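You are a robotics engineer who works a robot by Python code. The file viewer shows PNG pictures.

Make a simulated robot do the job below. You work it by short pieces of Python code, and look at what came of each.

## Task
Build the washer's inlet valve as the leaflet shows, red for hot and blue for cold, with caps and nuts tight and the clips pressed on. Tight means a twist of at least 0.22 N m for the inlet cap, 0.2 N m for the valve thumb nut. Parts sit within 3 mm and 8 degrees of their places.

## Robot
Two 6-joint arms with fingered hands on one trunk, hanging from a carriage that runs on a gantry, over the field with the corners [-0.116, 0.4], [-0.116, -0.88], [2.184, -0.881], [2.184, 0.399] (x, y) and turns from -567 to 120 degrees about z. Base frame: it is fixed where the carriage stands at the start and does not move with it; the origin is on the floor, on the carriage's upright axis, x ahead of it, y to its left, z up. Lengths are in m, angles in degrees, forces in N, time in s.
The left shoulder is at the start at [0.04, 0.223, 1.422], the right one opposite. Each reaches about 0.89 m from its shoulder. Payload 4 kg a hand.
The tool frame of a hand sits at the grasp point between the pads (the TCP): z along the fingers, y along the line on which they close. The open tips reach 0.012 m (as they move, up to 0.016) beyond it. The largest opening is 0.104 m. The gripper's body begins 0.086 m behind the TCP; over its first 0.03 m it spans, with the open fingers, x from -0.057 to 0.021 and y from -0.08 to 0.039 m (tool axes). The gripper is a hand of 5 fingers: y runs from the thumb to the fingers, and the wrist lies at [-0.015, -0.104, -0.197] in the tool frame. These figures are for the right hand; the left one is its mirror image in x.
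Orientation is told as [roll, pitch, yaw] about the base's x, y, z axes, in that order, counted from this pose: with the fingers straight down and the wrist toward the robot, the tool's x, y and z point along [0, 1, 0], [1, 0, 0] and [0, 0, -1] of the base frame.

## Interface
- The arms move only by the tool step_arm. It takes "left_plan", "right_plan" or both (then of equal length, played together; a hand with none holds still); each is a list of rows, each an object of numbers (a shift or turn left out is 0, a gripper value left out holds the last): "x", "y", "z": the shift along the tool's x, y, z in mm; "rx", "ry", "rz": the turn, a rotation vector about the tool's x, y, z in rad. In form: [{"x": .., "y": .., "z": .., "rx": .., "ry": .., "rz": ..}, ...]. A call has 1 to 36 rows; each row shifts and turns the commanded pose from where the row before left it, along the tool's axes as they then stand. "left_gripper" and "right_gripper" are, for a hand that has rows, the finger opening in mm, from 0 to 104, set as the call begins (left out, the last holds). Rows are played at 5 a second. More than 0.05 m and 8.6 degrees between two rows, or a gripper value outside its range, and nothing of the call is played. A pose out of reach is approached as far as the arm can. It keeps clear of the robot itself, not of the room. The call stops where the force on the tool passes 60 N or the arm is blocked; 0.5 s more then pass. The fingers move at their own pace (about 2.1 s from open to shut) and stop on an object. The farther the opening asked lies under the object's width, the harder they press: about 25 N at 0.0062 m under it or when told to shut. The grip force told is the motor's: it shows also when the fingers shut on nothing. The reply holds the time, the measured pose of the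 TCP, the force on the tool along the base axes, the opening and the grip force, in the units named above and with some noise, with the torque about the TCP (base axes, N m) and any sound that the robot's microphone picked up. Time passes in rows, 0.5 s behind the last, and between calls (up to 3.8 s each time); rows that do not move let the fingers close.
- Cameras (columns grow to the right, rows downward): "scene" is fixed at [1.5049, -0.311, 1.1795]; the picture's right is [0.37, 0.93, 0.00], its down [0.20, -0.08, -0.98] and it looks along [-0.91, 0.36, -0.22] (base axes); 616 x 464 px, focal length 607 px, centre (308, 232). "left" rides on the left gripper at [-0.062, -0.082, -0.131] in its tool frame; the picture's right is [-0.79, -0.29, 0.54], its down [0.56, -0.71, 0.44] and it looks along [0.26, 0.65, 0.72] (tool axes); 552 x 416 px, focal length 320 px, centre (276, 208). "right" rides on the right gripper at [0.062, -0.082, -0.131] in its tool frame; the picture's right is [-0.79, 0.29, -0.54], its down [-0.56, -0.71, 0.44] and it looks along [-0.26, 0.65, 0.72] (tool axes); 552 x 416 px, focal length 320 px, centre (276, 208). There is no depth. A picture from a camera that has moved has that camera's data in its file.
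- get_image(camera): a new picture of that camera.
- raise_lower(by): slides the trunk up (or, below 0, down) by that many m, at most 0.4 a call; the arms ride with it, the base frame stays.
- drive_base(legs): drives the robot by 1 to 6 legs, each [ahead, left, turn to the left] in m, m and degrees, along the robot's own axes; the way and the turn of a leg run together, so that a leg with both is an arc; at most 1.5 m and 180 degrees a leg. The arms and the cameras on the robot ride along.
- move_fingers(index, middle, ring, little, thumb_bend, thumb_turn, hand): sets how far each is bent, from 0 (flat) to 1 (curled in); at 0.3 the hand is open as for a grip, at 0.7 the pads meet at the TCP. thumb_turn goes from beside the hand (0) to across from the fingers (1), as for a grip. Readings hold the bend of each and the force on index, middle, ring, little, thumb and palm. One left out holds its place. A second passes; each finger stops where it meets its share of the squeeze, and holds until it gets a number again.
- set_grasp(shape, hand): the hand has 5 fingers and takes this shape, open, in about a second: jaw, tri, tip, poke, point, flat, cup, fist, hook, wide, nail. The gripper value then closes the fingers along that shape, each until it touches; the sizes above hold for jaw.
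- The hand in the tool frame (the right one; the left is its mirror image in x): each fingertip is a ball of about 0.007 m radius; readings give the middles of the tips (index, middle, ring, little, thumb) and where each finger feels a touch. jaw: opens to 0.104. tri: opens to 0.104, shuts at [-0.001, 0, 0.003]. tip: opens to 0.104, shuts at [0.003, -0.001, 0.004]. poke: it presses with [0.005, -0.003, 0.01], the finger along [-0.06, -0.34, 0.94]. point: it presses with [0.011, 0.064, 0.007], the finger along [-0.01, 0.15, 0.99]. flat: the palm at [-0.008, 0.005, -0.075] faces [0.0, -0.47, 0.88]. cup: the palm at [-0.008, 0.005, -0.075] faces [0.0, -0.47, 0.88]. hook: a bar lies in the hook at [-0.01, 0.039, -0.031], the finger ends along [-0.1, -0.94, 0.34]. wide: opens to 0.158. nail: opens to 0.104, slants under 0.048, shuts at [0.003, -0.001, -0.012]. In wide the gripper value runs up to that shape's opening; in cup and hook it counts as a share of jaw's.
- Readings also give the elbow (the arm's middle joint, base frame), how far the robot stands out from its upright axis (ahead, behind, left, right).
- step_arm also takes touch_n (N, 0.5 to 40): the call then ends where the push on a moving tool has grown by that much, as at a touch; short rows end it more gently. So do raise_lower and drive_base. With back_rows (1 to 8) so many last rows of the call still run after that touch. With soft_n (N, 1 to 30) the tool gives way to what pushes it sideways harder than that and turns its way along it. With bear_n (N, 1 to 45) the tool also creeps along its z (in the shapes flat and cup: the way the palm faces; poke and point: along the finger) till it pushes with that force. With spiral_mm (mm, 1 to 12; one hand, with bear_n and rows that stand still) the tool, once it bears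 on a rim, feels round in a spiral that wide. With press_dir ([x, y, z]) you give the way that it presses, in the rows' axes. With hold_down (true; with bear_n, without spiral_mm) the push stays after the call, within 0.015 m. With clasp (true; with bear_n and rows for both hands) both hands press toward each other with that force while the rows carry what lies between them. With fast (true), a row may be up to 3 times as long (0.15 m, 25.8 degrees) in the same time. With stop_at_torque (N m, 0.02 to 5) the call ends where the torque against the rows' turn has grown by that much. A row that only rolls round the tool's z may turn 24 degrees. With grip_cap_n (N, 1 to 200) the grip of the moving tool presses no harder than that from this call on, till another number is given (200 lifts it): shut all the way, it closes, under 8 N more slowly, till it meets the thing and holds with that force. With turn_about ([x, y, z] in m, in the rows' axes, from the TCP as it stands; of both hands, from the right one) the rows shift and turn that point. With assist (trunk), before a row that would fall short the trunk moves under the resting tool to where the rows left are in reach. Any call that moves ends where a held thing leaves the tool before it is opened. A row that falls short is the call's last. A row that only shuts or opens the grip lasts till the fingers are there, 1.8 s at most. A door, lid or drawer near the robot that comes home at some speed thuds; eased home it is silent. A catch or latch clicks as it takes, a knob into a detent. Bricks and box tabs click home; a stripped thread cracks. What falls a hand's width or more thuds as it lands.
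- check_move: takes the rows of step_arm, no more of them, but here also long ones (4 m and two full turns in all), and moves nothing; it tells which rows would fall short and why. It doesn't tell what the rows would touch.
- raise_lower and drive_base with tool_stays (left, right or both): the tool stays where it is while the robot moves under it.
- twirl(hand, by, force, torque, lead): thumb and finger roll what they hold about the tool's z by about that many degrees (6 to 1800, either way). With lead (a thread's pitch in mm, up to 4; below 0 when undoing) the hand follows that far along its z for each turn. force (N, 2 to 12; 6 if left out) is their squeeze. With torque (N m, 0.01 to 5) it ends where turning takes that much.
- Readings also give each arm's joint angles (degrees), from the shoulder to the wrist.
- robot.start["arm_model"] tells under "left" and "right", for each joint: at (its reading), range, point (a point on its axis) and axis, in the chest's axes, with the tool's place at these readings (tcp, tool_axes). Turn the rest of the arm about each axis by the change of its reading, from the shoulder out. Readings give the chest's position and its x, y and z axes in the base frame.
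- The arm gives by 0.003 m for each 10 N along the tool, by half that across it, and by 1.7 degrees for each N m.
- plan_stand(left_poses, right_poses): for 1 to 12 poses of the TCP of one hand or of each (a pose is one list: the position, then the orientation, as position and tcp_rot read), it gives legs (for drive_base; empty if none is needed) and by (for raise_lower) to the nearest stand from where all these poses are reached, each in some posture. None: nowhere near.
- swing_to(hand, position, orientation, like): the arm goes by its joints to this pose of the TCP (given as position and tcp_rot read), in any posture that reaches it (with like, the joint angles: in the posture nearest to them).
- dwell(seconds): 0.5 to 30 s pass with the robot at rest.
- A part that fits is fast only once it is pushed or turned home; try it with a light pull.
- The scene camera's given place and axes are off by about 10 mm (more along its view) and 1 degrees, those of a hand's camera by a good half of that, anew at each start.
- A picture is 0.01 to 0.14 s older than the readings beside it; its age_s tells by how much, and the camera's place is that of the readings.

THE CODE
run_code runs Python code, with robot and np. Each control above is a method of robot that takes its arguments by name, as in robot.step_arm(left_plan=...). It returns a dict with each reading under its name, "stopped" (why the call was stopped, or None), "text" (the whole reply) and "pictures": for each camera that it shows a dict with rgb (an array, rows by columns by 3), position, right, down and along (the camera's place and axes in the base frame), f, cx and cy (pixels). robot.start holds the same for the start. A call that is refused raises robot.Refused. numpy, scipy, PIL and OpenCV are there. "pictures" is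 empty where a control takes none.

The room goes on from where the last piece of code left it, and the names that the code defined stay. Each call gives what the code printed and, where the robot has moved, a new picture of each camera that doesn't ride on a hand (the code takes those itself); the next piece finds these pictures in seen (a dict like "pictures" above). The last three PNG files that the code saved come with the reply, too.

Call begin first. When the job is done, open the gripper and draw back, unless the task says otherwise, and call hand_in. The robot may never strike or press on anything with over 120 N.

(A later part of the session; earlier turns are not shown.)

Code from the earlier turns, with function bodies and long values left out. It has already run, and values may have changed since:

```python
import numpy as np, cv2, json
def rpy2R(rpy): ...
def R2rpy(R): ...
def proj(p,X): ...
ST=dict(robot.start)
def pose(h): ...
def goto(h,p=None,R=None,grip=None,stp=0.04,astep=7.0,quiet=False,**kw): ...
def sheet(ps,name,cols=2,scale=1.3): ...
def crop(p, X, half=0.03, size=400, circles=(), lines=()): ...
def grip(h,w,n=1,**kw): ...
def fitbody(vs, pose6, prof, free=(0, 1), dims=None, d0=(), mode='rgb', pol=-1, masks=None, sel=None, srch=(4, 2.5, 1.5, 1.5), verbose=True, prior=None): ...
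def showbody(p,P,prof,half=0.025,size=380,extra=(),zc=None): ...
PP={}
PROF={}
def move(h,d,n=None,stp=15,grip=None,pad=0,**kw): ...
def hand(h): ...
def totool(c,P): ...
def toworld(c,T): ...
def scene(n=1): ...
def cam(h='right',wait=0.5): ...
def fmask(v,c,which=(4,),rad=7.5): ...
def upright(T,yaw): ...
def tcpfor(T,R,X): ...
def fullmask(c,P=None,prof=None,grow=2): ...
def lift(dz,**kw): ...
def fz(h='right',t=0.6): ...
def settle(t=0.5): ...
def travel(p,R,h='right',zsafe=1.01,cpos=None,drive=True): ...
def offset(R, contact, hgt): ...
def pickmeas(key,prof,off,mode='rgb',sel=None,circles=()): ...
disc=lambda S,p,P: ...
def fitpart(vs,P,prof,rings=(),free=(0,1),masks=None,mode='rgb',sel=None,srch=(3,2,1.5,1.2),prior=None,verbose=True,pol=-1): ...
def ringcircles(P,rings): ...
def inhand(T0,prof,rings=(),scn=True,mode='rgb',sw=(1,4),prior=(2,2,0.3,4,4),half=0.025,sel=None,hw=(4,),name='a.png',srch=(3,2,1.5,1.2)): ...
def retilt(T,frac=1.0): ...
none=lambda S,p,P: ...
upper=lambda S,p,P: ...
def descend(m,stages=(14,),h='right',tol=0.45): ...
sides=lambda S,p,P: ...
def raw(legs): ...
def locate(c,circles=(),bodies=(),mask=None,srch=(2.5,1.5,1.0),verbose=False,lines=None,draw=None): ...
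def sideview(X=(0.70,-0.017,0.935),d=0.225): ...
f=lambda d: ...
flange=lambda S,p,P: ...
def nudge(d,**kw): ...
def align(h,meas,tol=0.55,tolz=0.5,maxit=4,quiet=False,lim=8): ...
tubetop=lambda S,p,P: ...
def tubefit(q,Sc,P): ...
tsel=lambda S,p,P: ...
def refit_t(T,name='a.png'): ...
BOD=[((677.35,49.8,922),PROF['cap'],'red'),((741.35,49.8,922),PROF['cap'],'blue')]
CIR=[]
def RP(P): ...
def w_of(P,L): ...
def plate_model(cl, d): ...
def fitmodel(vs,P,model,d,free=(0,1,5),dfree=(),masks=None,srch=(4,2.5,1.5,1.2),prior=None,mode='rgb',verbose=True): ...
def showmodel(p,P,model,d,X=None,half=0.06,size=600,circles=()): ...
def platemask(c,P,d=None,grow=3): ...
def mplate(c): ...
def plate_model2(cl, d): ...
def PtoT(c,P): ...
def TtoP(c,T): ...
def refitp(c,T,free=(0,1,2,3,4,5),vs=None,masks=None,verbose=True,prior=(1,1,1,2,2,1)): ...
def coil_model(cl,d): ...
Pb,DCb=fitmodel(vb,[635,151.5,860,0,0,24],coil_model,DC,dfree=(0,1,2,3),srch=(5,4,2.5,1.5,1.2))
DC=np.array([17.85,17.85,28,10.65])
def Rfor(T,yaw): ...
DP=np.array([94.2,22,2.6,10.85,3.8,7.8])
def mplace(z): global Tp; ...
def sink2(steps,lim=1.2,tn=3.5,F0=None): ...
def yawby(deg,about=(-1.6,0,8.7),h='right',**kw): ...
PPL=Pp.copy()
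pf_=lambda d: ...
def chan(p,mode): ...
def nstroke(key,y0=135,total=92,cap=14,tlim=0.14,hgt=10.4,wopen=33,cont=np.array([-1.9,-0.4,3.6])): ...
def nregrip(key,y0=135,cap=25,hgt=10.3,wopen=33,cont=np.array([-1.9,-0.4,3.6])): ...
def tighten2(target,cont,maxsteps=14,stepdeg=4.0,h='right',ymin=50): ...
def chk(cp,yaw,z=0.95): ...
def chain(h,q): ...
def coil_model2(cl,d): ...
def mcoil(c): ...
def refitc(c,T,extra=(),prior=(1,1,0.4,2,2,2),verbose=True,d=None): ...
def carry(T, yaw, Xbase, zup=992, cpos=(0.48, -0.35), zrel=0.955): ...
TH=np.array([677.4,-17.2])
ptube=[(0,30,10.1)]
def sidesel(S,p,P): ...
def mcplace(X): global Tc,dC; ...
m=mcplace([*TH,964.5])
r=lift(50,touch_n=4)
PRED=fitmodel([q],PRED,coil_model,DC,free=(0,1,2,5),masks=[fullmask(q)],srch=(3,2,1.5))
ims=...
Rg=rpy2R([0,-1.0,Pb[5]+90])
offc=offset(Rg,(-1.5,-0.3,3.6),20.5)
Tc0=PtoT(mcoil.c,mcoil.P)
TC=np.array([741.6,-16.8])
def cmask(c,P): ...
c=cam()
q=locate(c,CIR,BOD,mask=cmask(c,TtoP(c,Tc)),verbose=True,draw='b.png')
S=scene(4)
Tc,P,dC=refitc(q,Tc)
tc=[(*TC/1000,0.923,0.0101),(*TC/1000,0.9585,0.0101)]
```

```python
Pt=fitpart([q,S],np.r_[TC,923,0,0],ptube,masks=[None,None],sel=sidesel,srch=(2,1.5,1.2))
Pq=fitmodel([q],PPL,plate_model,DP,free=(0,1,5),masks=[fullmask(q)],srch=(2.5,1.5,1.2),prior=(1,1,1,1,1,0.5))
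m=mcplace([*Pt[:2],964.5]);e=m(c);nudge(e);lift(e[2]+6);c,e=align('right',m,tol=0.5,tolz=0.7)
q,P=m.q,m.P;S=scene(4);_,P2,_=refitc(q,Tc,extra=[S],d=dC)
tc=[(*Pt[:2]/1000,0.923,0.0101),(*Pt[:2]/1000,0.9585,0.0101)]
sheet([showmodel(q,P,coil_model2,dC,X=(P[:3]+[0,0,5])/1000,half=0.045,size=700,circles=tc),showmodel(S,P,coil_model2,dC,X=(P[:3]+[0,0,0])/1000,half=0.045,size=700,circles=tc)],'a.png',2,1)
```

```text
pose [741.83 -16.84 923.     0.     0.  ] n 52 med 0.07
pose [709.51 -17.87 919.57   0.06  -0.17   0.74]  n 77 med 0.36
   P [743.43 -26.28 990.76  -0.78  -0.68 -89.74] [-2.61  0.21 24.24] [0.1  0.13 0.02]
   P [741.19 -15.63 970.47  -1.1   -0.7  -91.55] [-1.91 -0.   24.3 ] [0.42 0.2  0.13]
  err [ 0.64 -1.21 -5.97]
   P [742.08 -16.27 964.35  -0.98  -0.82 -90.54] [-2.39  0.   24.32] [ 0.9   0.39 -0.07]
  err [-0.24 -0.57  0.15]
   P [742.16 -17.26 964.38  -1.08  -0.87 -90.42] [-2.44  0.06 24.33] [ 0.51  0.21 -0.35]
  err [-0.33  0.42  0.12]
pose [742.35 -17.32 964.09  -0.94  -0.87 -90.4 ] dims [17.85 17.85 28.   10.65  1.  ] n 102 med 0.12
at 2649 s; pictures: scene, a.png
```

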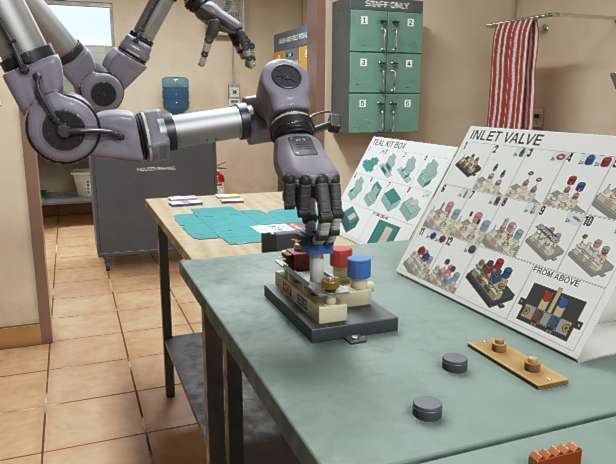

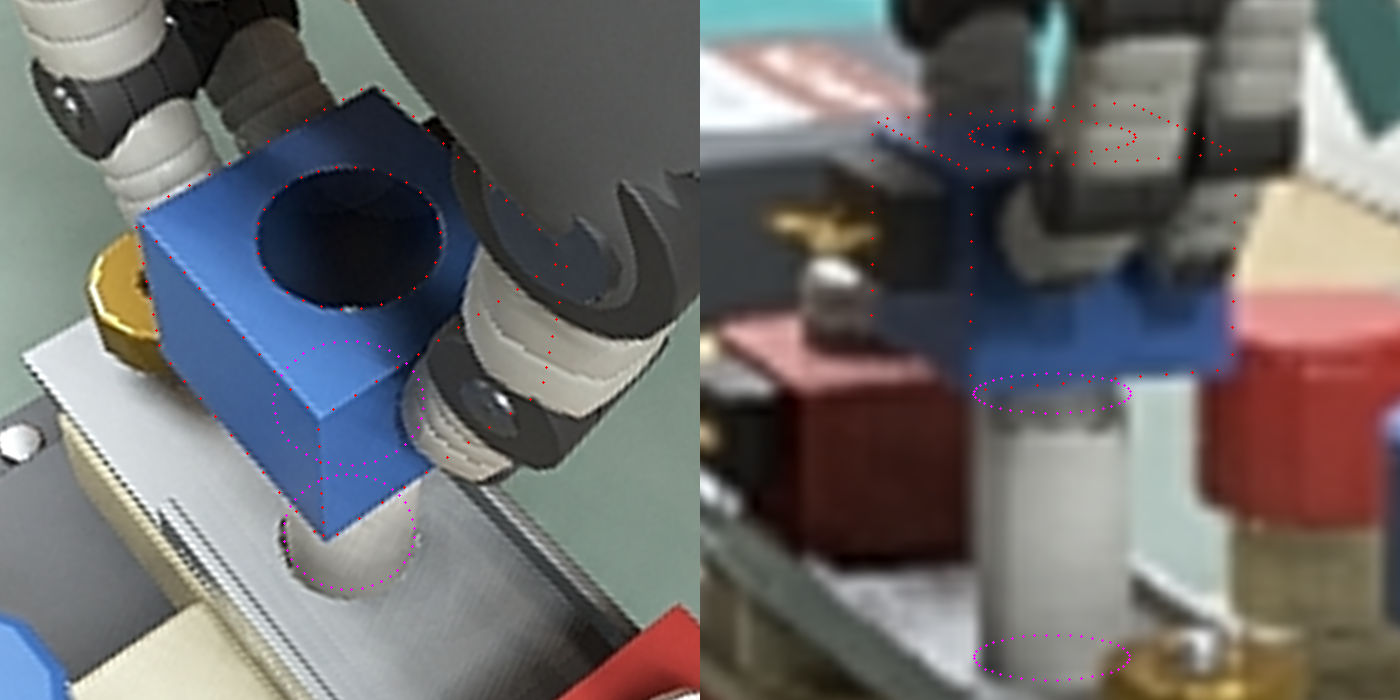

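```python
F0=fz('right',1.0);print(F0)
ok=sink2([-2,-1.5,-1.5,-1.5,-2,-3,-5,-5,-5,-5,-3],F0=F0,lim=1.5)
c=cam();e=m(c)
if ok:
    if m.P[1]<-17.1: nudge([0,1,0]);c=cam();e=m(c)
    ok=sink2([-1.2,-0.8,-0.8,-0.8,-0.8,-0.8,-0.8,-0.8,-0.8,-0.8,-0.8],F0=F0,lim=2.0)
c=cam();e=m(c);q,P=m.q,m.P;S=scene(4);hand('right')
sheet([showmodel(q,P,coil_model2,dC,X=(P[:3]+[0,0,12])/1000,half=0.05,size=700),showmodel(S,P,coil_model2,dC,X=(P[:3]+[0,0,12])/1000,half=0.05,size=700)],'a.png',2,1)
```

```text
[-0.03 -0.01 -0.89]
-2 None [0.7421, -0.0163, 0.9875] [ 0.09  0.31 -0.17] [4.4, 4.6, 0.0, 0.0, 9.0, 0.0] [-0.01, 0.0, 0.0]
-1.5 None [0.7407, -0.0161, 0.9854] [0.05 0.07 0.12] [4.5, 4.1, 0.0, 0.1, 8.6, 0.0] [0.0, 0.03, 0.01]
-1.5 None [0.742, -0.0148, 0.9858] [ 0.3  -0.38  0.05] [4.6, 4.2, 0.0, 0.1, 8.8, 0.0] [0.04, -0.01, 0.01]
-1.5 None [0.741, -0.016, 0.9836] [ 0.15  0.3  -0.41] [4.6, 4.1, 0.0, 0.0, 8.6, 0.0] [-0.01, 0.03, 0.02]
-2 None [0.7415, -0.0163, 0.9811] [-0.15 -0.05 -0.09] [4.4, 4.7, 0.0, 0.0, 8.9, 0.1] [0.0, 0.02, -0.02]
-3 None [0.7423, -0.014, 0.9783] [-0.1  -0.04 -0.16] [4.4, 4.6, 0.0, 0.0, 9.2, 0.1] [0.01, -0.03, -0.02]
-5 None [0.7416, -0.0152, 0.9729] [-0.22 -0.21 -0.15] [4.3, 4.6, 0.1, 0.0, 9.0, 0.0] [0.0, 0.01, 0.0]
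-5 None [0.7411, -0.0157, 0.9674] [ 0.13 -0.2   0.26] [4.5, 4.5, 0.0, 0.1, 8.8, 0.0] [0.02, 0.01, -0.02]
-5 None [0.7416, -0.016, 0.963] [ 0.23 -0.39 -0.37] [4.5, 4.4, 0.1, 0.0, 8.9, 0.0] [-0.01, -0.05, -0.02]
-5 None [0.741, -0.0177, 0.9569] [-0.34  0.13 -0.03] [4.5, 4.5, 0.0, 0.0, 8.9, 0.0] [0.02, -0.03, -0.01]
-3 None [0.74, -0.0157, 0.9539] [0.05 0.37 0.02] [4.4, 4.4, 0.0, 0.1, 8.9, 0.0] [0.0, 0.02, -0.03]
   P [741.59 -17.34 930.23  -1.03  -1.   -90.31] [-2.52 -0.12 24.33] [1.52 0.41 0.1 ]
   P [741.87 -16.07 929.96  -0.52  -0.77 -91.12] [-1.91 -0.   24.3 ] [1.04 0.47 0.56]
-1.2 None [0.742, -0.0146, 0.9543] [-0.29 -0.06  0.08] [4.7, 3.4, 0.1, 0.1, 8.3, 0.0] [0.01, 0.0, -0.02]
-0.8 None [0.742, -0.0146, 0.9543] [ 0.04 -0.01  0.34] [4.7, 3.5, 0.0, 0.0, 8.3, 0.0] [0.0, -0.03, 0.01]
-0.8 None [0.741, -0.0143, 0.9525] [ 0.18  0.31 -0.12] [4.3, 4.4, 0.1, 0.0, 8.7, 0.0] [-0.02, 0.01, -0.01]
-0.8 None [0.7416, -0.0152, 0.9517] [ 0.02 -0.04  0.14] [4.4, 4.1, 0.0, 0.0, 8.6, 0.1] [-0.01, -0.04, -0.04]
-0.8 None [0.7416, -0.0152, 0.9517] [ 0.06 -0.15 -0.01] [4.4, 4.0, 0.0, 0.0, 8.7, 0.1] [-0.02, 0.01, -0.02]
-0.8 None [0.7418, -0.0153, 0.9492] [0.28 0.01 0.25] [4.4, 4.1, 0.0, 0.1, 8.6, 0.0] [-0.02, 0.01, 0.0]
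-0.8 None [0.7411, -0.0152, 0.9488] [ 0.09 -0.82  0.34] [4.9, 3.7, 0.0, 0.0, 8.5, 0.0] [0.0, -0.01, -0.01]
-0.8 None [0.7413, -0.0142, 0.9474] [ 0.22 -0.08  0.24] [4.5, 4.5, 0.0, 0.0, 8.9, 0.0] [0.01, 0.0, 0.0]
-0.8 None [0.7413, -0.0142, 0.9474] [ 0.03 -0.13 -0.09] [4.4, 4.5, 0.0, 0.1, 8.9, 0.0] [0.0, 0.05, -0.02]
-0.8 the force on the tool changed by as much as was asked; the commanded pose is now the measured one [0.7417, -0.0138, 0.9473] [-0.16 -1.15  1.49] [4.7, 3.9, 0.1, 0.0, 8.9, 0.0] [-0.02, 0.0, 0.01]
   P [742.19 -16.29 922.83  -0.81  -0.82 -90.62] [-2.51 -0.   24.29] [0.15 0.1  0.11]
right w 0.0316 g 9.8 ff [4.7, 4.0, 0.0, 0.0, 8.8, 0.0] tips [[8.1, 22.5, 4.2], [-10.0, 23.2, 2.6], [0.0, -23.2, 3.4]] F [0.4, -1.4, 0.3] stop None ['right_touch: [[0.0079, 0.0184, 0.0042], [-0.0094, 0.0181, 0.0027], -, -, [0.0005, -0.0184, 0.0036]]']
at 2681 s; pictures: scene, a.png
```

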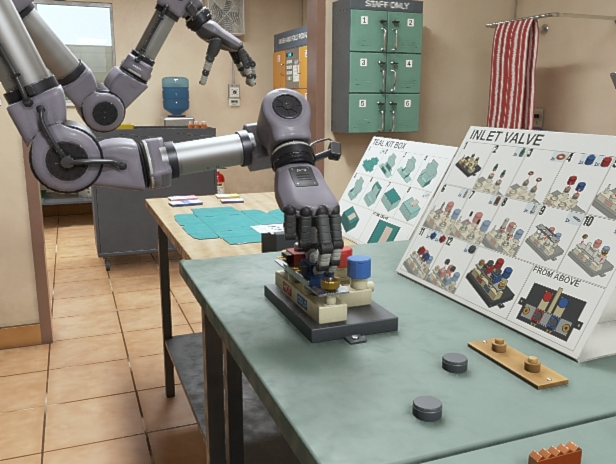

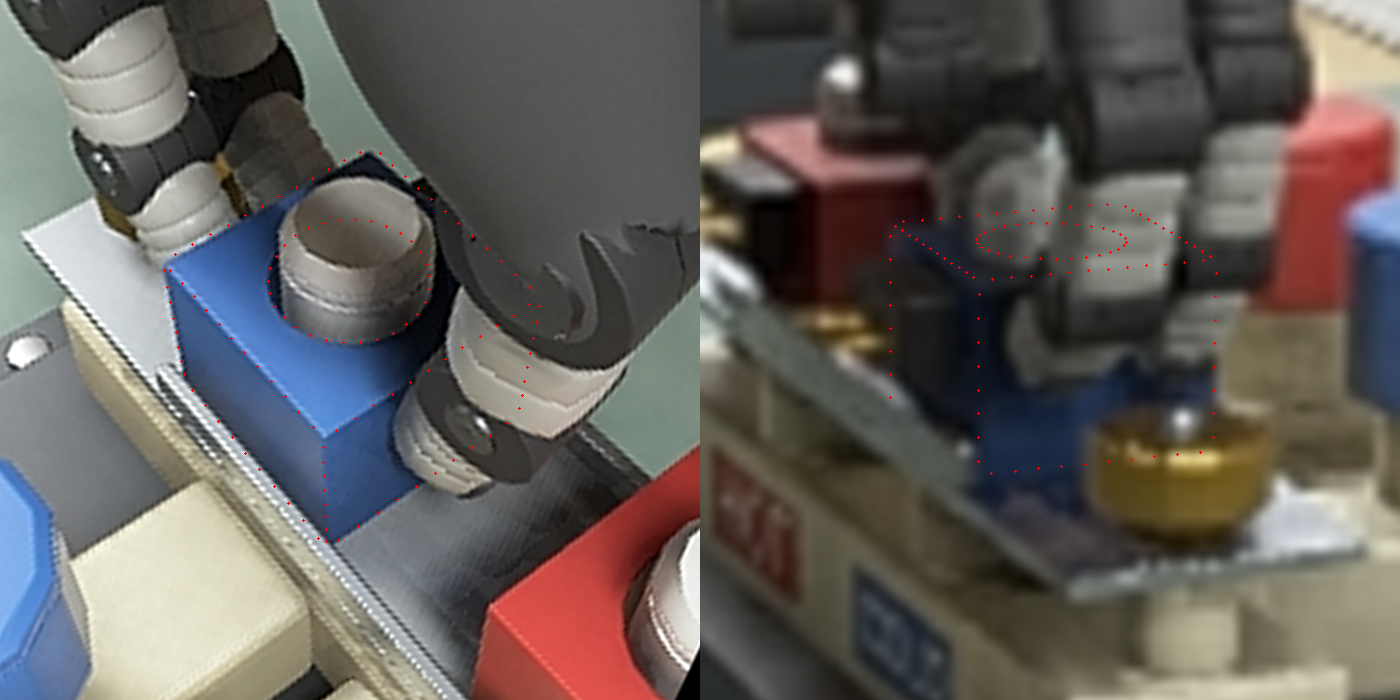

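```python
PBLU=m.P.copy()
grip('right',41,4);hand('right');r=lift(75,touch_n=4);print(r['stopped'])
settle();goto('right',pose('right')[0],[0,0,90])
c=cam();q=locate(c,CIR,BOD,mask=cmask(c,PBLU),verbose=True);S=scene(4)
PBLU=fitmodel([q,S],np.r_[PBLU[:3],0,0,-90],coil_model,DC,free=(0,1,2,5),masks=[fullmask(q),None],srch=(2.5,2,1.5))
PRED=fitmodel([q,S],np.r_[677.3,-16.4,922.5,0,0,-90],coil_model,DC,free=(0,1,2,5),masks=[fullmask(q),None],srch=(2.5,2,1.5))
sheet([crop(q,[0.709,-0.017,0.94],0.1,700),crop(S,[0.709,-0.017,0.93],0.08,700)],'a.png',2,1)
grip('right',42,2)
Rg=rpy2R([0,-1,90]);travel([0.985,0.0,0.96],Rg,zsafe=1.02,cpos=(0.48,-0.35))
c=cam();S=scene(6)
PROF['clip']=[(0,12.0,14.5)]
for k_,g in (('clip1',[945,80,860,0,0]),('clip2',PP['clip2'])):
    PP[k_]=fitbody([c,S],g,PROF['clip'],srch=(6,4,2.5,1.5),masks=[fullmask(c),None])
sheet([showbody(v,PP[k_],PROF['clip'],0.025,420) for k_ in('clip1','clip2') for v in (c,S)],'b.png',4,1)
```

```text
right w 0.0409 g 0.0 ff [0.1, 0.1, 0.0, 0.1, 0.1, 0.0] tips [[8.3, 28.2, 4.0], [-10.3, 27.8, 4.6], [-0.9, -28.1, 3.8]] F [-0.2, 1.2, 1.1] stop None []
None
right t 2691.7 p [0.7417, -0.0139, 1.0212] rot [0.0, 0.0, 90.1] F [-0.2, 0.4, -0.7] w 0.0413 g 0.0 stop None
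corr [-0.32  0.3  -0.23] rot [ 0.03  0.02 -0.05] edges 128 med 0.12 leaf 113
pose [742.12 -15.72 921.66   0.     0.   -90.43]  n 203 med 0.14
pose [677.9  -16.08 922.02   0.     0.   -89.82]  n 174 med 0.21
right t 2700.8 p [0.9869, -0.0003, 0.9593] rot [0.2, -0.9, 90.2] F [0.5, -0.5, -0.3] w 0.0415 g 0.1 stop None
  q [-0.9, 17.0, 0.0, 107.6, 14.8, -68.1, 4.9] chest [0.6325, -0.4781, 1.4241]
pose [943.58  79.51 860.     0.     0.  ] dims [] views 2 n 136 med 0.35
pose [1026.1   -10.41  860.      0.      0.  ] dims [] views 2 n 125 med 0.38
at 2701 s; pictures: scene, a.png, b.png
```

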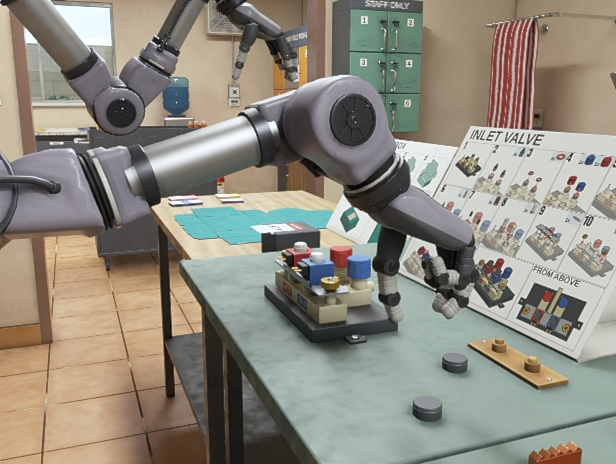

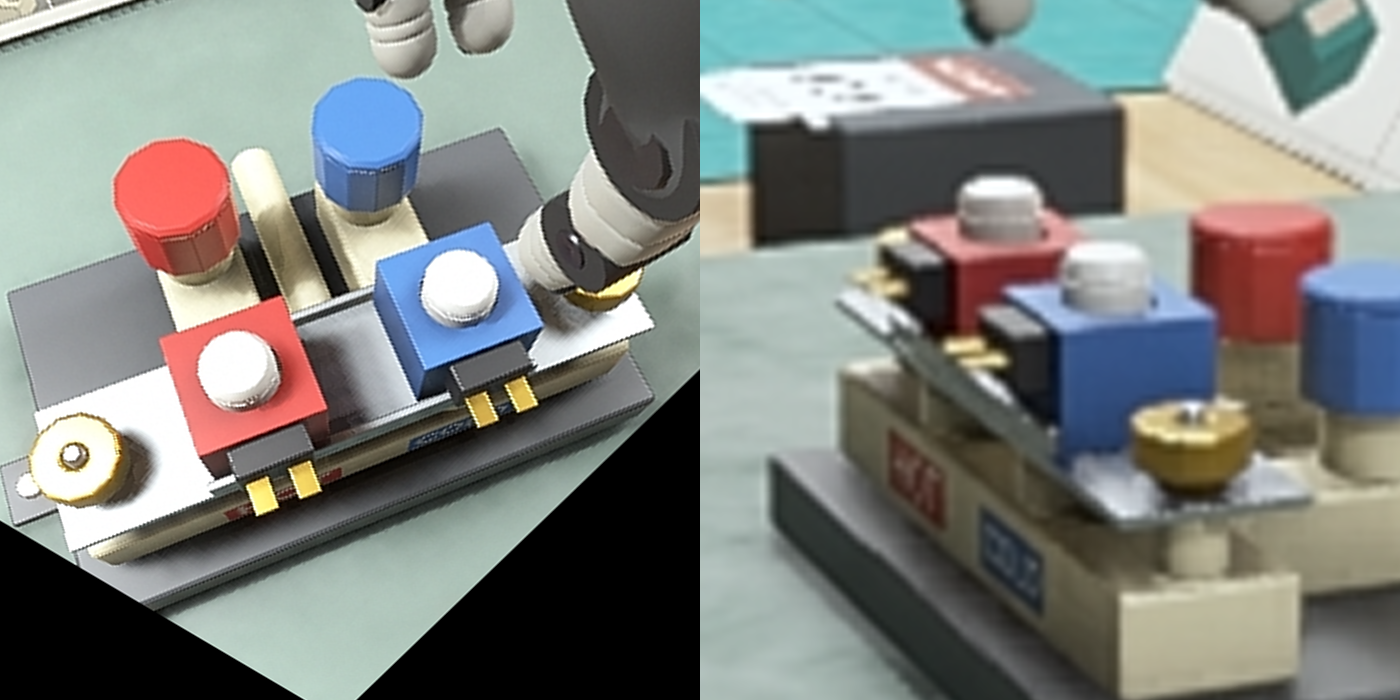

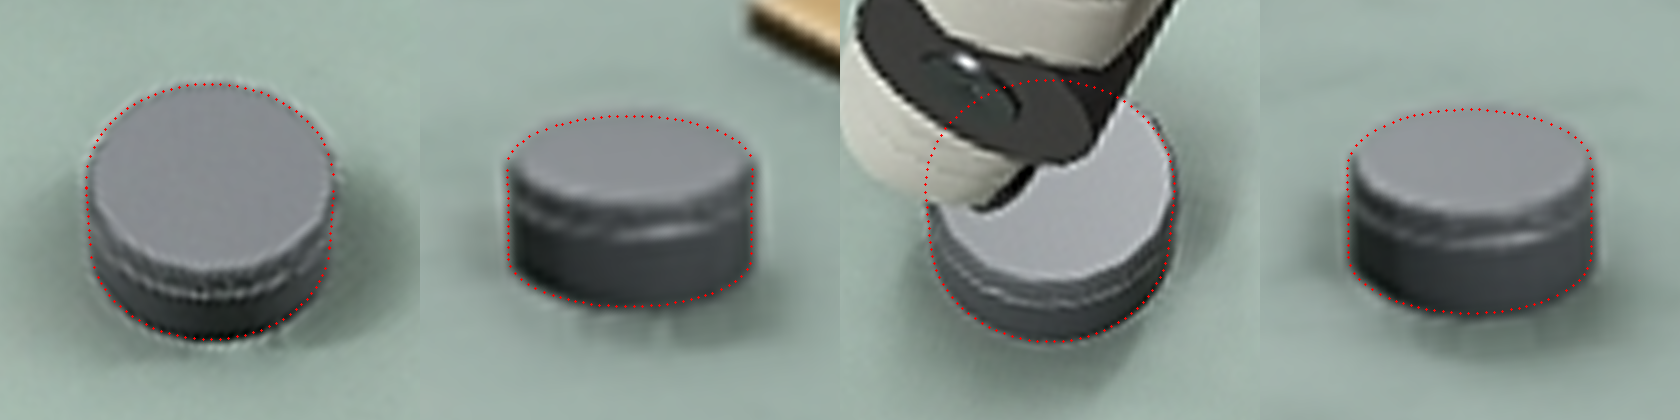

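```python
P_,d_=fitbody([c,S],PP['clip1'],lambda d:[(0,d[0],d[1])],d0=(12.5,14.4),srch=(2,1.5,1.5),masks=[fullmask(c),None])
P_,d_=fitbody([c,S],PP['clip2'],lambda d:[(0,d[0],d[1])],d0=(12.5,14.4),srch=(2,1.5,1.5),masks=[fullmask(c),None])
PROF['clip']=[(0,12.6,14.35)]
Rg=rpy2R([0,-1.0,90]);offk=offset(Rg,(-1.6,0.0,3.6),9.6)
travel((PP['clip2'][:3]-Rg@offk+[0,0,50])/1000,Rg,zsafe=0.96,cpos=(0.48,-0.35))
m=pickmeas('clip2',PROF['clip'],offk);c=cam();e=m(c);print(e,m.P);pre=showbody(m.c,m.P,PROF['clip'],0.03,450)
assert np.hypot(*e[:2])<4
c,e=descend(m,(16,));T0=totool(m.c,m.P);hand('right');pre2=showbody(m.c,m.P,PROF['clip'],0.03,450)
sheet([pre,pre2],'b.png',2,1)
grip('right',0,6,grip_cap_n=8);hand('right')
lift(25);hand('right')
Tk=inhand(T0,PROF['clip'],(),sw=(0,1,4),hw=(0,1,4),prior=(1,1,0.3,1.5,1.5))
```

```text
pose [943.75  79.38 860.     0.     0.  ] dims [12.44 14.74] views 2 n 140 med 0.13
pose [1026.51  -10.4   860.      0.      0.  ] dims [12.61 14.85] views 2 n 125 med 0.12
right t 2706.1 p [1.0246, -0.0119, 0.9225] rot [0.1, -1.4, 90.4] F [-0.2, 0.6, 0.0] w 0.0415 g 0.1 stop None
  q [-1.7, 15.2, 0.0, 101.9, 13.8, -61.6, 2.9] chest [0.6706, -0.4903, 1.4249]
[ -0.5376   0.7833 -49.6291] [1025.2818  -10.3615  860.        0.        0.    ]
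  stage [ -0.53   0.77 -49.68]
  err [  0.75   0.18 -16.82]
  err [ 0.18 -0.67  0.17]
  err [-0.08  0.18  0.55]
  err [-0.06  0.18  0.54]
  err [ 0.57  0.57 -1.44]
right w 0.0415 g 0.1 ff [0.0, 0.0, 0.0, 0.1, 0.0, 0.0] tips [[8.3, 28.2, 4.0], [-10.3, 27.8, 4.6], [-0.2, -29.0, 3.8]] F [-0.7, 0.1, -0.2] stop None []
right w 0.0237 g 7.2 ff [3.9, 2.6, 0.0, 0.1, 5.9, 0.0] tips [[6.9, 18.3, 4.7], [-10.1, 19.3, 3.6], [0.5, -19.8, 3.0]] F [0.2, -0.5, 0.1] stop None ['right_touch: [[0.0055, 0.0137, 0.0039], [-0.0072, 0.0141, 0.0026], -, -, [-0.0015, -0.0133, 0.0023]]']
right w 0.0245 g 8.3 ff [4.4, 3.5, 0.0, 0.0, 7.3, 0.0] tips [[6.9, 18.3, 4.7], [-10.1, 19.4, 2.8], [0.0, -18.7, 3.3]] F [0.6, 0.1, -0.1] stop None ['right_touch: [[0.0061, 0.0136, 0.0032], [-0.0062, 0.014, 0.0027], -, -, [-0.0009, -0.0137, 0.0016]]']
pose [1026.02   -9.67  884.99    0.21   -0.26] n 98 med 0.18
(array([-2.5051,  0.7645, 13.8514]), array([ 0.0066,  0.0191, -0.9998])) from (array([-2.1699,  0.3662, 14.6489]), array([ 0.0011,  0.0221, -0.9997]))
at 2720 s; pictures: scene, b.png, a.png
```

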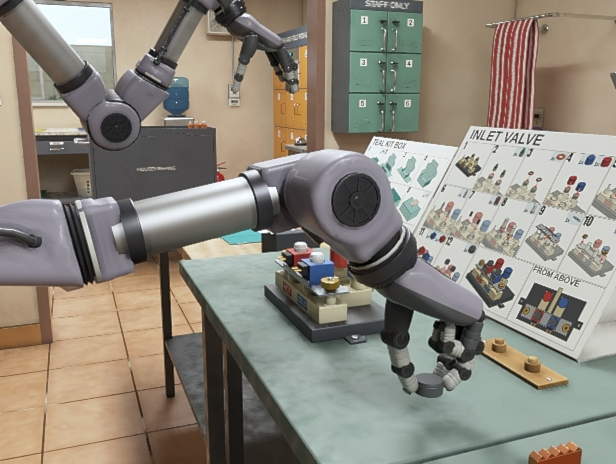

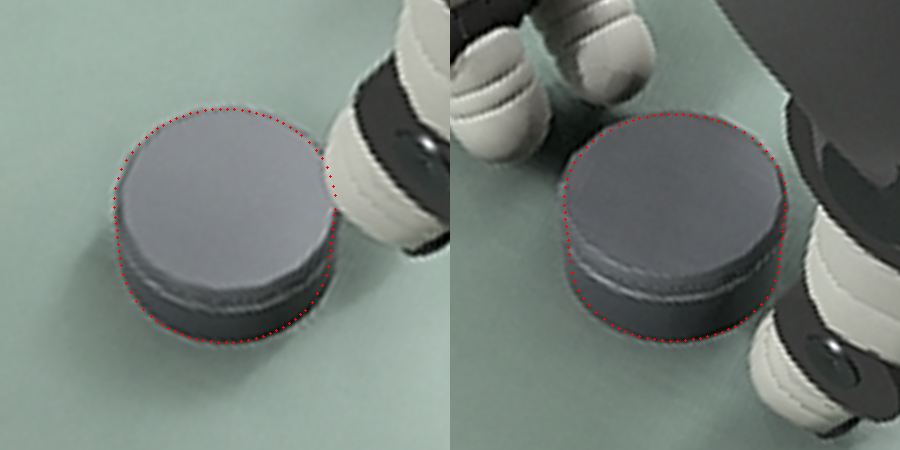

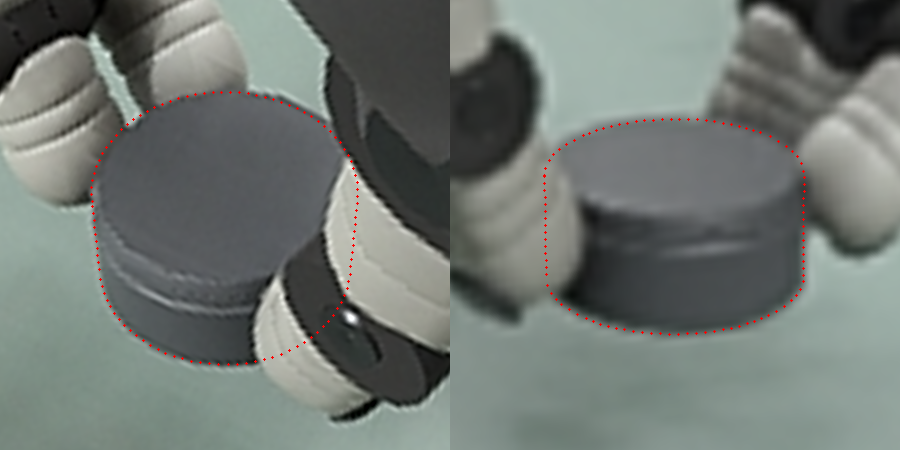

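```python
PROF['clip']=[(0,12.55,14.6)]
Rk=upright(Tk,90);print(R2rpy(Rk))
travel(tcpfor(Tk,Rk,np.r_[TH,1000]),Rk,zsafe=1.02,cpos=(0.48,-0.35))
c=cam();q=locate(c,CIR,BOD,mask=cmask(c,PBLU)&fullmask(c,toworld(c,Tk),PROF['clip']),verbose=True);S=scene(5)
ptop=[(0,9.0,10.1),(9.0,10.8,8.9)]
def upsel(S_,p,P): return (S_[:,0]==1)|((S_[:,2]>0.25))
mk=fullmask(q,toworld(q,Tk),PROF['clip'])
TT={}
for k_,g in (('H',[677.6,-17.0]),('C',[741.8,-16.8])):
    TT[k_]=fitpart([q,S],np.r_[g,950.5,0,0],ptop,masks=[mk,None],sel=upsel,srch=(2,1.5,1.2))
sheet([showbody(v,TT[k_],ptop,0.02,420) for k_ in 'HC' for v in(q,S)],'a.png',4,1)
```

```text
[ 0.3794 -1.0933 89.9964]
right t 2728.9 p [0.6759, -0.0177, 1.0146] rot [0.3, -0.8, 90.2] F [0.4, 0.1, 1.1] w 0.0228 g 7.8 stop None
  q [0.4, 21.4, 0.0, 115.5, 17.6, -76.6, 9.3] chest [0.3219, -0.4977, 1.4244]
corr [-0.88  0.53 -0.74] rot [ 0.036 -0.011  0.016] edges 61 med 0.12 leaf 94
pose [676.91 -17.48 950.5    0.     0.  ] n 43 med 0.22
pose [741.98 -16.88 950.5    0.     0.  ] n 30 med 0.16
at 2729 s; pictures: scene, a.png
```

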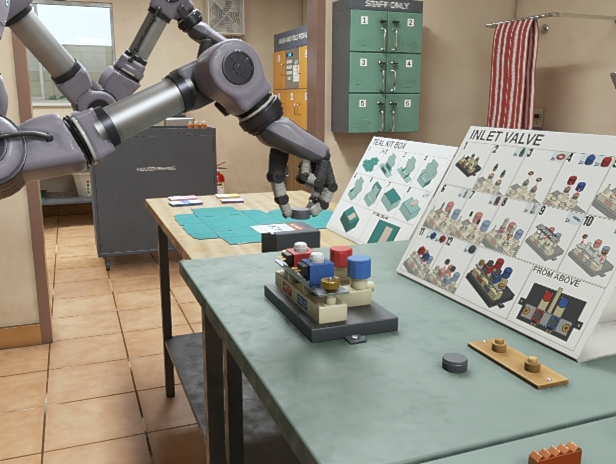

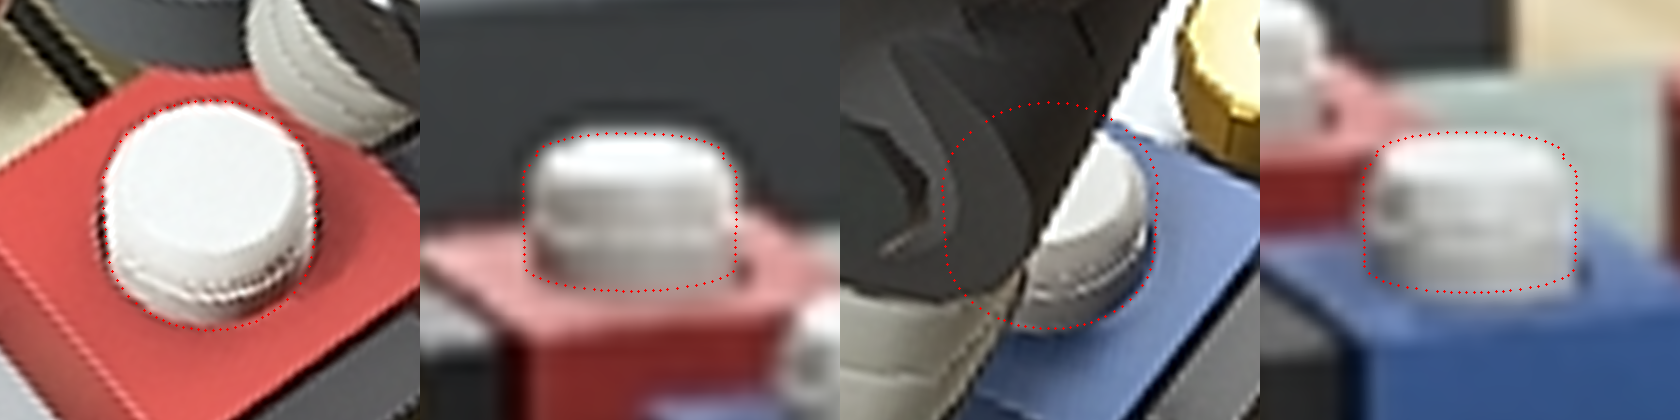

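```python
def mkplace(X):
    def f(c):
        global Tk
        Pw=toworld(c,Tk);q=locate(c,CIR,BOD,mask=cmask(c,PBLU)&fullmask(c,Pw,PROF['clip']));Pw=toworld(q,Tk)
        P=fitpart([q],Pw,PROF['clip'],masks=[fmask(q,q,(0,1,4))],free=(0,1),srch=(2,1.5,1.2),verbose=False,prior=(1,1,1,1,1))
        f.q,f.P=q,P;print('   P',np.round(P,2),'rigid',np.round(Pw[:3],2))
        return np.array(X,float)-np.r_[(P[:2]+Pw[:2])/2,P[2]]
    return f
XH=np.array([677.2,-17.15,964.3]);m=mkplace(XH);e=m(c);nudge(e);lift(e[2]+6);c,e=align('right',m,tol=0.5,tolz=0.7)
q,P=m.q,m.P;S=scene(5)
P2=fitpart([q,S],P,PROF['clip'],masks=[fmask(q,q,(0,1,4)),fmask(S,q,(0,1,4))],free=(0,1,2,3,4),srch=(2,1.5,1.2),prior=(1,1,0.5,2,2))
tc=[(*XH[:2]/1000,0.9505,0.0101),(*XH[:2]/1000,0.9595,0.0101)]
sheet([showbody(q,P,PROF['clip'],0.03,600,tc),showbody(S,P,PROF['clip'],0.03,600,tc)],'a.png',2,1)
```

```text
P [676.79 -16.27 999.87  -1.02  -0.28] rigid [677.17 -16.39 999.87]
   P [677.68 -16.96 970.25  -0.    -0.  ] rigid [677.22 -17.28 970.25]
  err [-0.25 -0.03 -5.95]
   P [677.55 -16.98 964.4   -0.39  -0.13] rigid [677.12 -17.26 964.4 ]
  err [-0.14 -0.03 -0.1 ]
pose [677.71 -16.8  964.29   1.09  -1.13] n 83 med 0.28
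at 2733 s; pictures: scene, a.png
```

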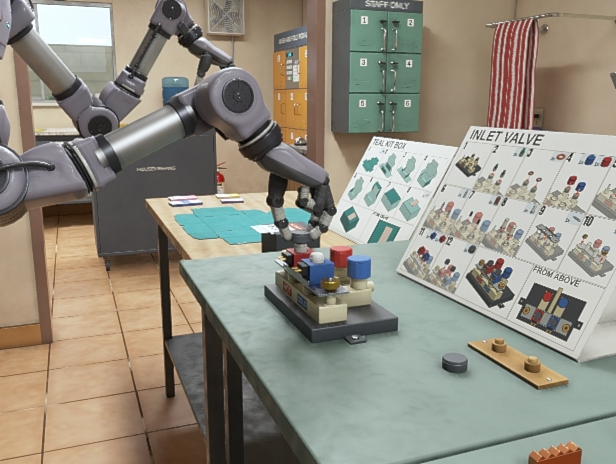

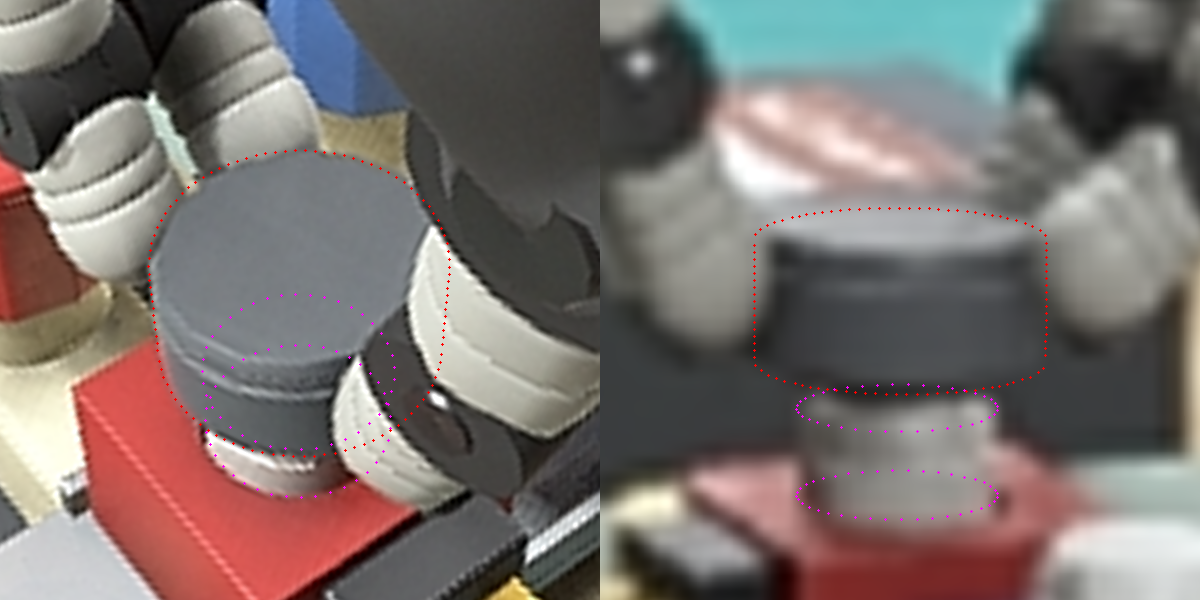

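```python
def snd(r): return [l for l in r.get('text','').split('\n') if any(w in l.lower() for w in('sound','click','crack','heard','thud','snap'))]
def sink3(steps,F0,lim=3.0,tn=None):
    for dz in steps:
        r=lift(dz,**({} if tn is None else dict(touch_n=tn)));s1=snd(r);F=fz('right');print(dz,r['stopped'],ST['right_position'],np.round(F-F0,2),ST['right_finger forces'],s1,snd(ST))
        if r['stopped'] or F[2]-F0[2]>lim: return False
    return True
F0=fz('right',1.0);print(F0)
ok=sink3([-2,-1.2,-1.2,-1.2,-1,-1,-1,-1,-1,-1,-1,-1],F0,lim=2.5)
c=cam();e=m(c);q,P=m.q,m.P;S=scene(5)
P2=fitpart([q,S],P,PROF['clip'],masks=[fmask(q,q,(0,1,4)),fmask(S,q,(0,1,4))],free=(0,1,2,3,4),srch=(2,1.5,1.2),prior=(1,1,1.5,2,2))
sheet([showbody(q,P2,PROF['clip'],0.03,600),showbody(S,P2,PROF['clip'],0.03,600)],'a.png',2,1)
```

```text
[ 0.12 -0.1  -0.03]
-2 None [0.6749, -0.0188, 0.976] [-0.33  0.16 -0.14] [4.1, 3.7, 0.1, 0.0, 7.4, 0.1] [] []
-1.2 None [0.6753, -0.0185, 0.9747] [-0.04 -0.21  0.13] [4.3, 3.3, 0.1, 0.0, 6.7, 0.0] [] []
-1.2 None [0.6757, -0.0192, 0.9749] [ 0.1   0.13 -0.28] [4.2, 3.3, 0.0, 0.0, 6.8, 0.1] [] []
-1.2 None [0.6734, -0.0192, 0.9725] [ 0.11  0.29 -0.12] [4.5, 3.5, 0.0, 0.0, 7.1, 0.1] [] []
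-1 None [0.6748, -0.0193, 0.9717] [-0.34  0.27  0.71] [4.6, 3.7, 0.0, 0.0, 6.9, 0.0] [] []
-1 None [0.676, -0.0189, 0.9697] [0.   0.65 0.44] [4.2, 3.6, 0.1, 0.0, 7.0, 0.1] [] []
-1 None [0.6745, -0.0169, 0.9706] [-0.04  1.28  0.31] [4.1, 3.8, 0.0, 0.0, 6.8, 0.0] [] []
-1 None [0.6747, -0.0177, 0.9686] [-0.46  1.06  0.2 ] [4.2, 3.7, 0.0, 0.1, 7.0, 0.0] [] []
-1 None [0.6746, -0.018, 0.9674] [ 0.5   0.39 -0.08] [4.0, 3.6, 0.0, 0.0, 7.0, 0.0] [] []
-1 None [0.6746, -0.018, 0.9674] [ 0.17  0.72 -0.46] [4.0, 3.7, 0.0, 0.0, 6.9, 0.1] [] []
-1 None [0.6743, -0.0188, 0.9667] [ 0.32  1.65 -0.58] [4.0, 4.0, 0.1, 0.1, 6.4, 0.0] [] []
-1 None [0.6751, -0.0189, 0.9649] [ 0.17  0.83 -0.22] [3.7, 3.6, 0.0, 0.1, 6.6, 0.1] [] []
   P [677.76 -15.82 950.8   -0.65  -0.22] rigid [676.82 -17.13 950.8 ]
pose [676.88 -17.17 953.1    0.13   0.44] n 83 med 0.18
at 2749 s; pictures: scene, a.png
```

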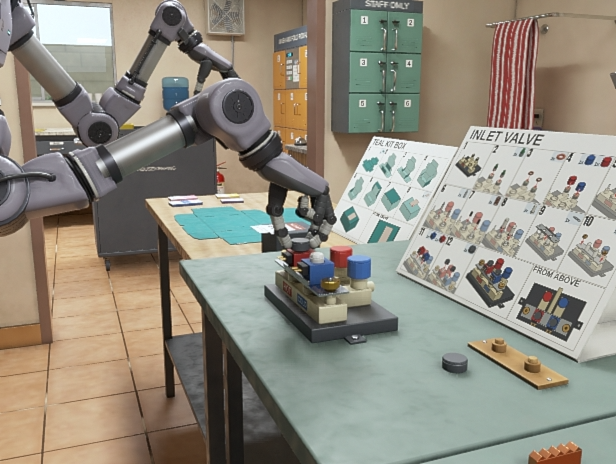

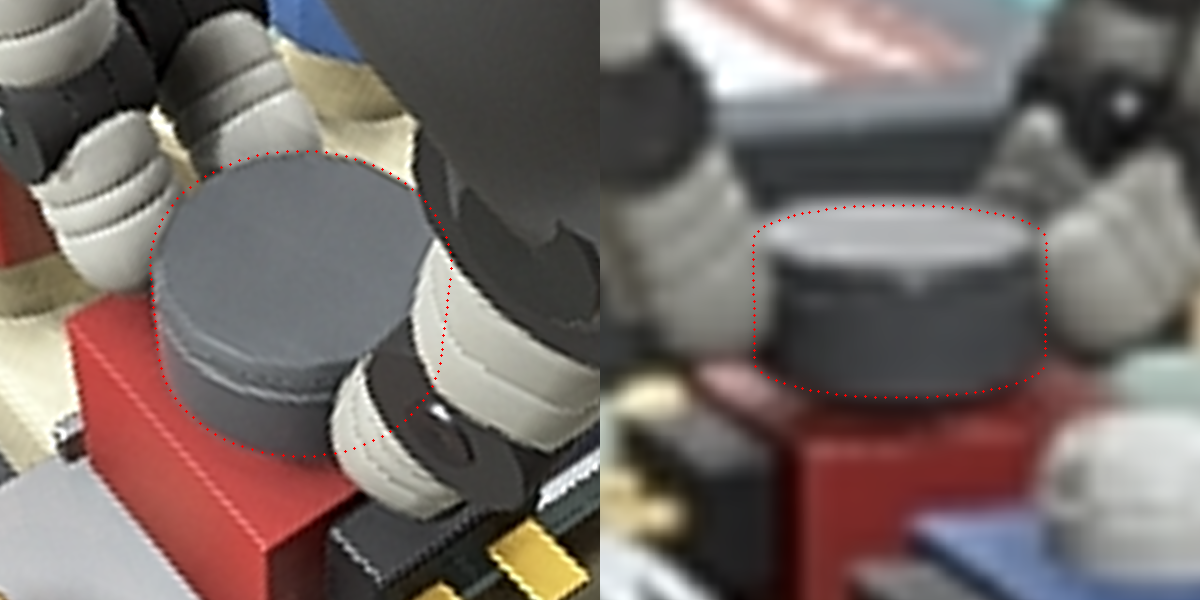

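```python
ok=sink3([-0.8]*7,F0,lim=5.5)
c=cam();e=m(c);q,P=m.q,m.P;S=scene(5)
P2=fitpart([q,S],P2,PROF['clip'],masks=[fmask(q,q,(0,1,4)),fmask(S,q,(0,1,4))],free=(0,1,2,3,4),srch=(3,2,1.5,1.2),prior=(1,1,2,2,2));hand('right')
sheet([showbody(q,P2,PROF['clip'],0.03,600),showbody(S,P2,PROF['clip'],0.03,600)],'a.png',2,1)
```

```text
-0.8 None [0.6749, -0.0183, 0.963] [-0.04  0.35  0.06] [3.7, 3.5, 0.1, 0.1, 6.7, 0.1] [] []
-0.8 None [0.6736, -0.0187, 0.9635] [-0.09  0.21  0.16] [3.6, 3.3, 0.0, 0.0, 6.8, 0.1] [] []
-0.8 None [0.6737, -0.0187, 0.9633] [-0.18  0.02 -0.15] [3.8, 3.2, 0.0, 0.0, 6.5, 0.0] [] []
-0.8 None [0.6746, -0.0179, 0.9626] [-0.43 -0.04  1.58] [4.7, 3.1, 0.0, 0.0, 6.6, 0.0] [] []
-0.8 None [0.6747, -0.0178, 0.9625] [-0.45 -0.24  2.81] [5.3, 3.0, 0.0, 0.0, 6.8, 0.1] [] []
-0.8 None [0.6746, -0.0174, 0.9623] [-0.55 -0.82  4.25] [6.9, 2.9, 0.0, 0.1, 6.9, 0.1] [] []
-0.8 None [0.6745, -0.0174, 0.9622] [-0.56 -0.11  6.19] [5.8, 3.2, 0.1, 0.0, 7.0, 0.0] ['heard: snap'] []
   P [676.89 -17.18 947.86  -0.72  -0.76] rigid [676.89 -16.39 947.86]
pose [676.81 -16.87 951.87   1.31   1.31] n 68 med 0.11
right w 0.0252 g 8.4 ff [5.2, 4.0, 0.0, 0.0, 7.4, 0.0] tips [[6.8, 17.5, 3.6], [-10.0, 17.4, 3.0], [-0.3, -19.0, 2.3]] F [0.0, 0.4, 6.4] stop None ['right_touch: [[0.006, 0.0134, 0.0026], [-0.0084, 0.0133, 0.0015], -, -, [-0.0009, -0.0135, 0.0027]]']
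at 2758 s; pictures: scene, a.png
```

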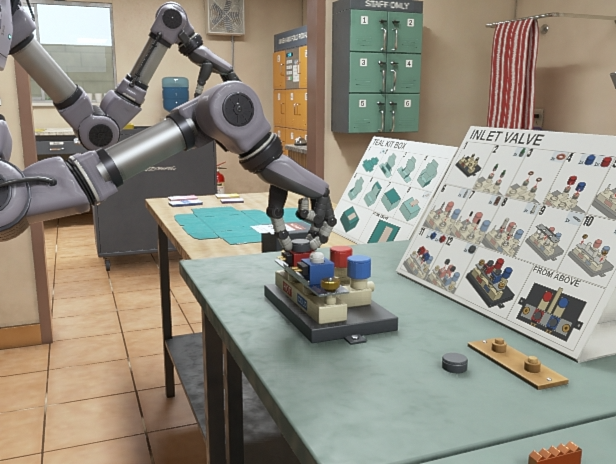

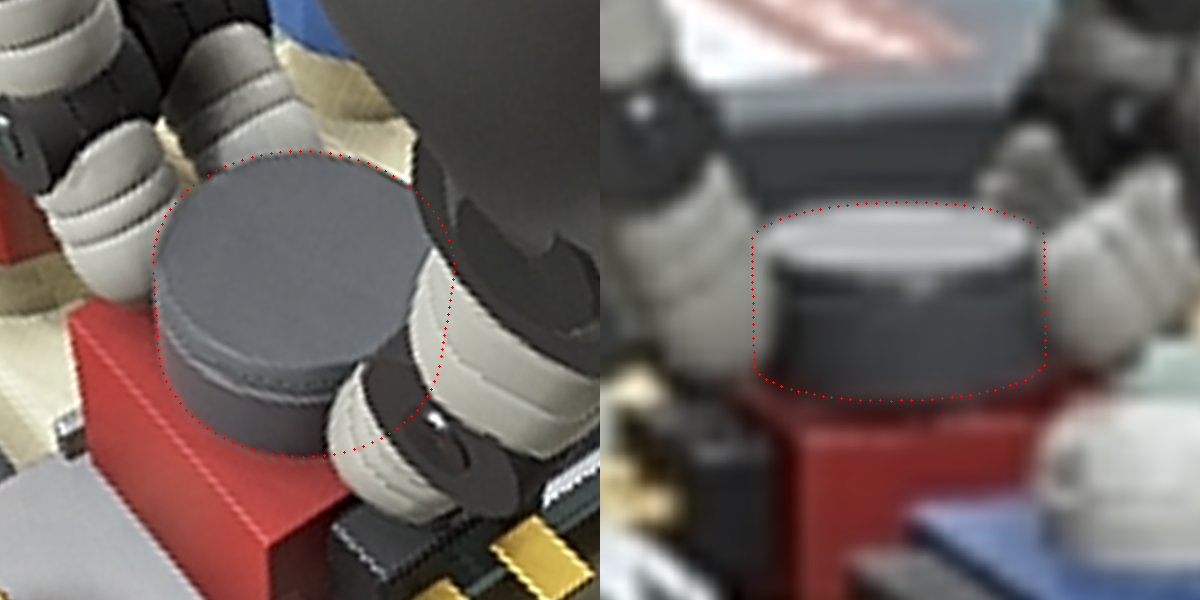

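```python
for dz in [1.0]*8:
    r=lift(dz);F=fz('right');print(dz,ST['right_position'],np.round(F-F0,2),ST['right_finger forces'],snd(r),snd(ST))
    if F[2]-F0[2]<-1.3: break
c=cam();e=m(c);q=m.q;S=scene(5)
P3=fitpart([q,S],P2,PROF['clip'],masks=[fmask(q,q,(0,1,4)),fmask(S,q,(0,1,4))],free=(0,1,2,3,4),srch=(3,2,1.5,1.2),prior=(1,1,2,2,2))
lift(-1);grip('right',40,4);lift(30)
c=cam();e=m(c);q=m.q;S=scene(5)
P4=fitpart([q,S],P2,PROF['clip'],masks=[fmask(q,q,(0,1,4)),fmask(S,q,(0,1,4))],free=(0,1,2,3,4),srch=(3,2,1.5,1.2),prior=(1,1,2,2,2))
sheet([showbody(q,P4,PROF['clip'],0.03,600),showbody(S,P4,PROF['clip'],0.03,600)],'a.png',2,1)
```

```text
1.0 [0.6746, -0.0175, 0.9621] [-1.42  1.58  4.08] [4.8, 4.2, 0.1, 0.0, 7.0, 0.0] [] []
1.0 [0.6746, -0.0178, 0.9622] [-1.78  1.88  2.18] [4.8, 4.2, 0.1, 0.0, 6.3, 0.1] [] []
1.0 [0.6745, -0.0179, 0.9624] [-1.08  2.35  0.  ] [4.9, 4.4, 0.0, 0.0, 6.0, 0.1] [] []
1.0 [0.6745, -0.0178, 0.963] [-0.49  0.88 -1.38] [4.9, 4.1, 0.0, 0.0, 5.9, 0.0] [] []
   P [675.58 -19.32 948.62  -0.72  -0.19] rigid [676.56 -17.1  948.62]
pose [676.81 -16.83 951.63   2.73   2.07] n 74 med 0.15
   P [676.81 -16.43 977.91  -1.13  -0.5 ] rigid [677.16 -16.84 977.91]
pose [676.7  -17.13 951.45   0.58   2.19] n 140 med 0.18
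at 2768 s; pictures: scene, a.png
```

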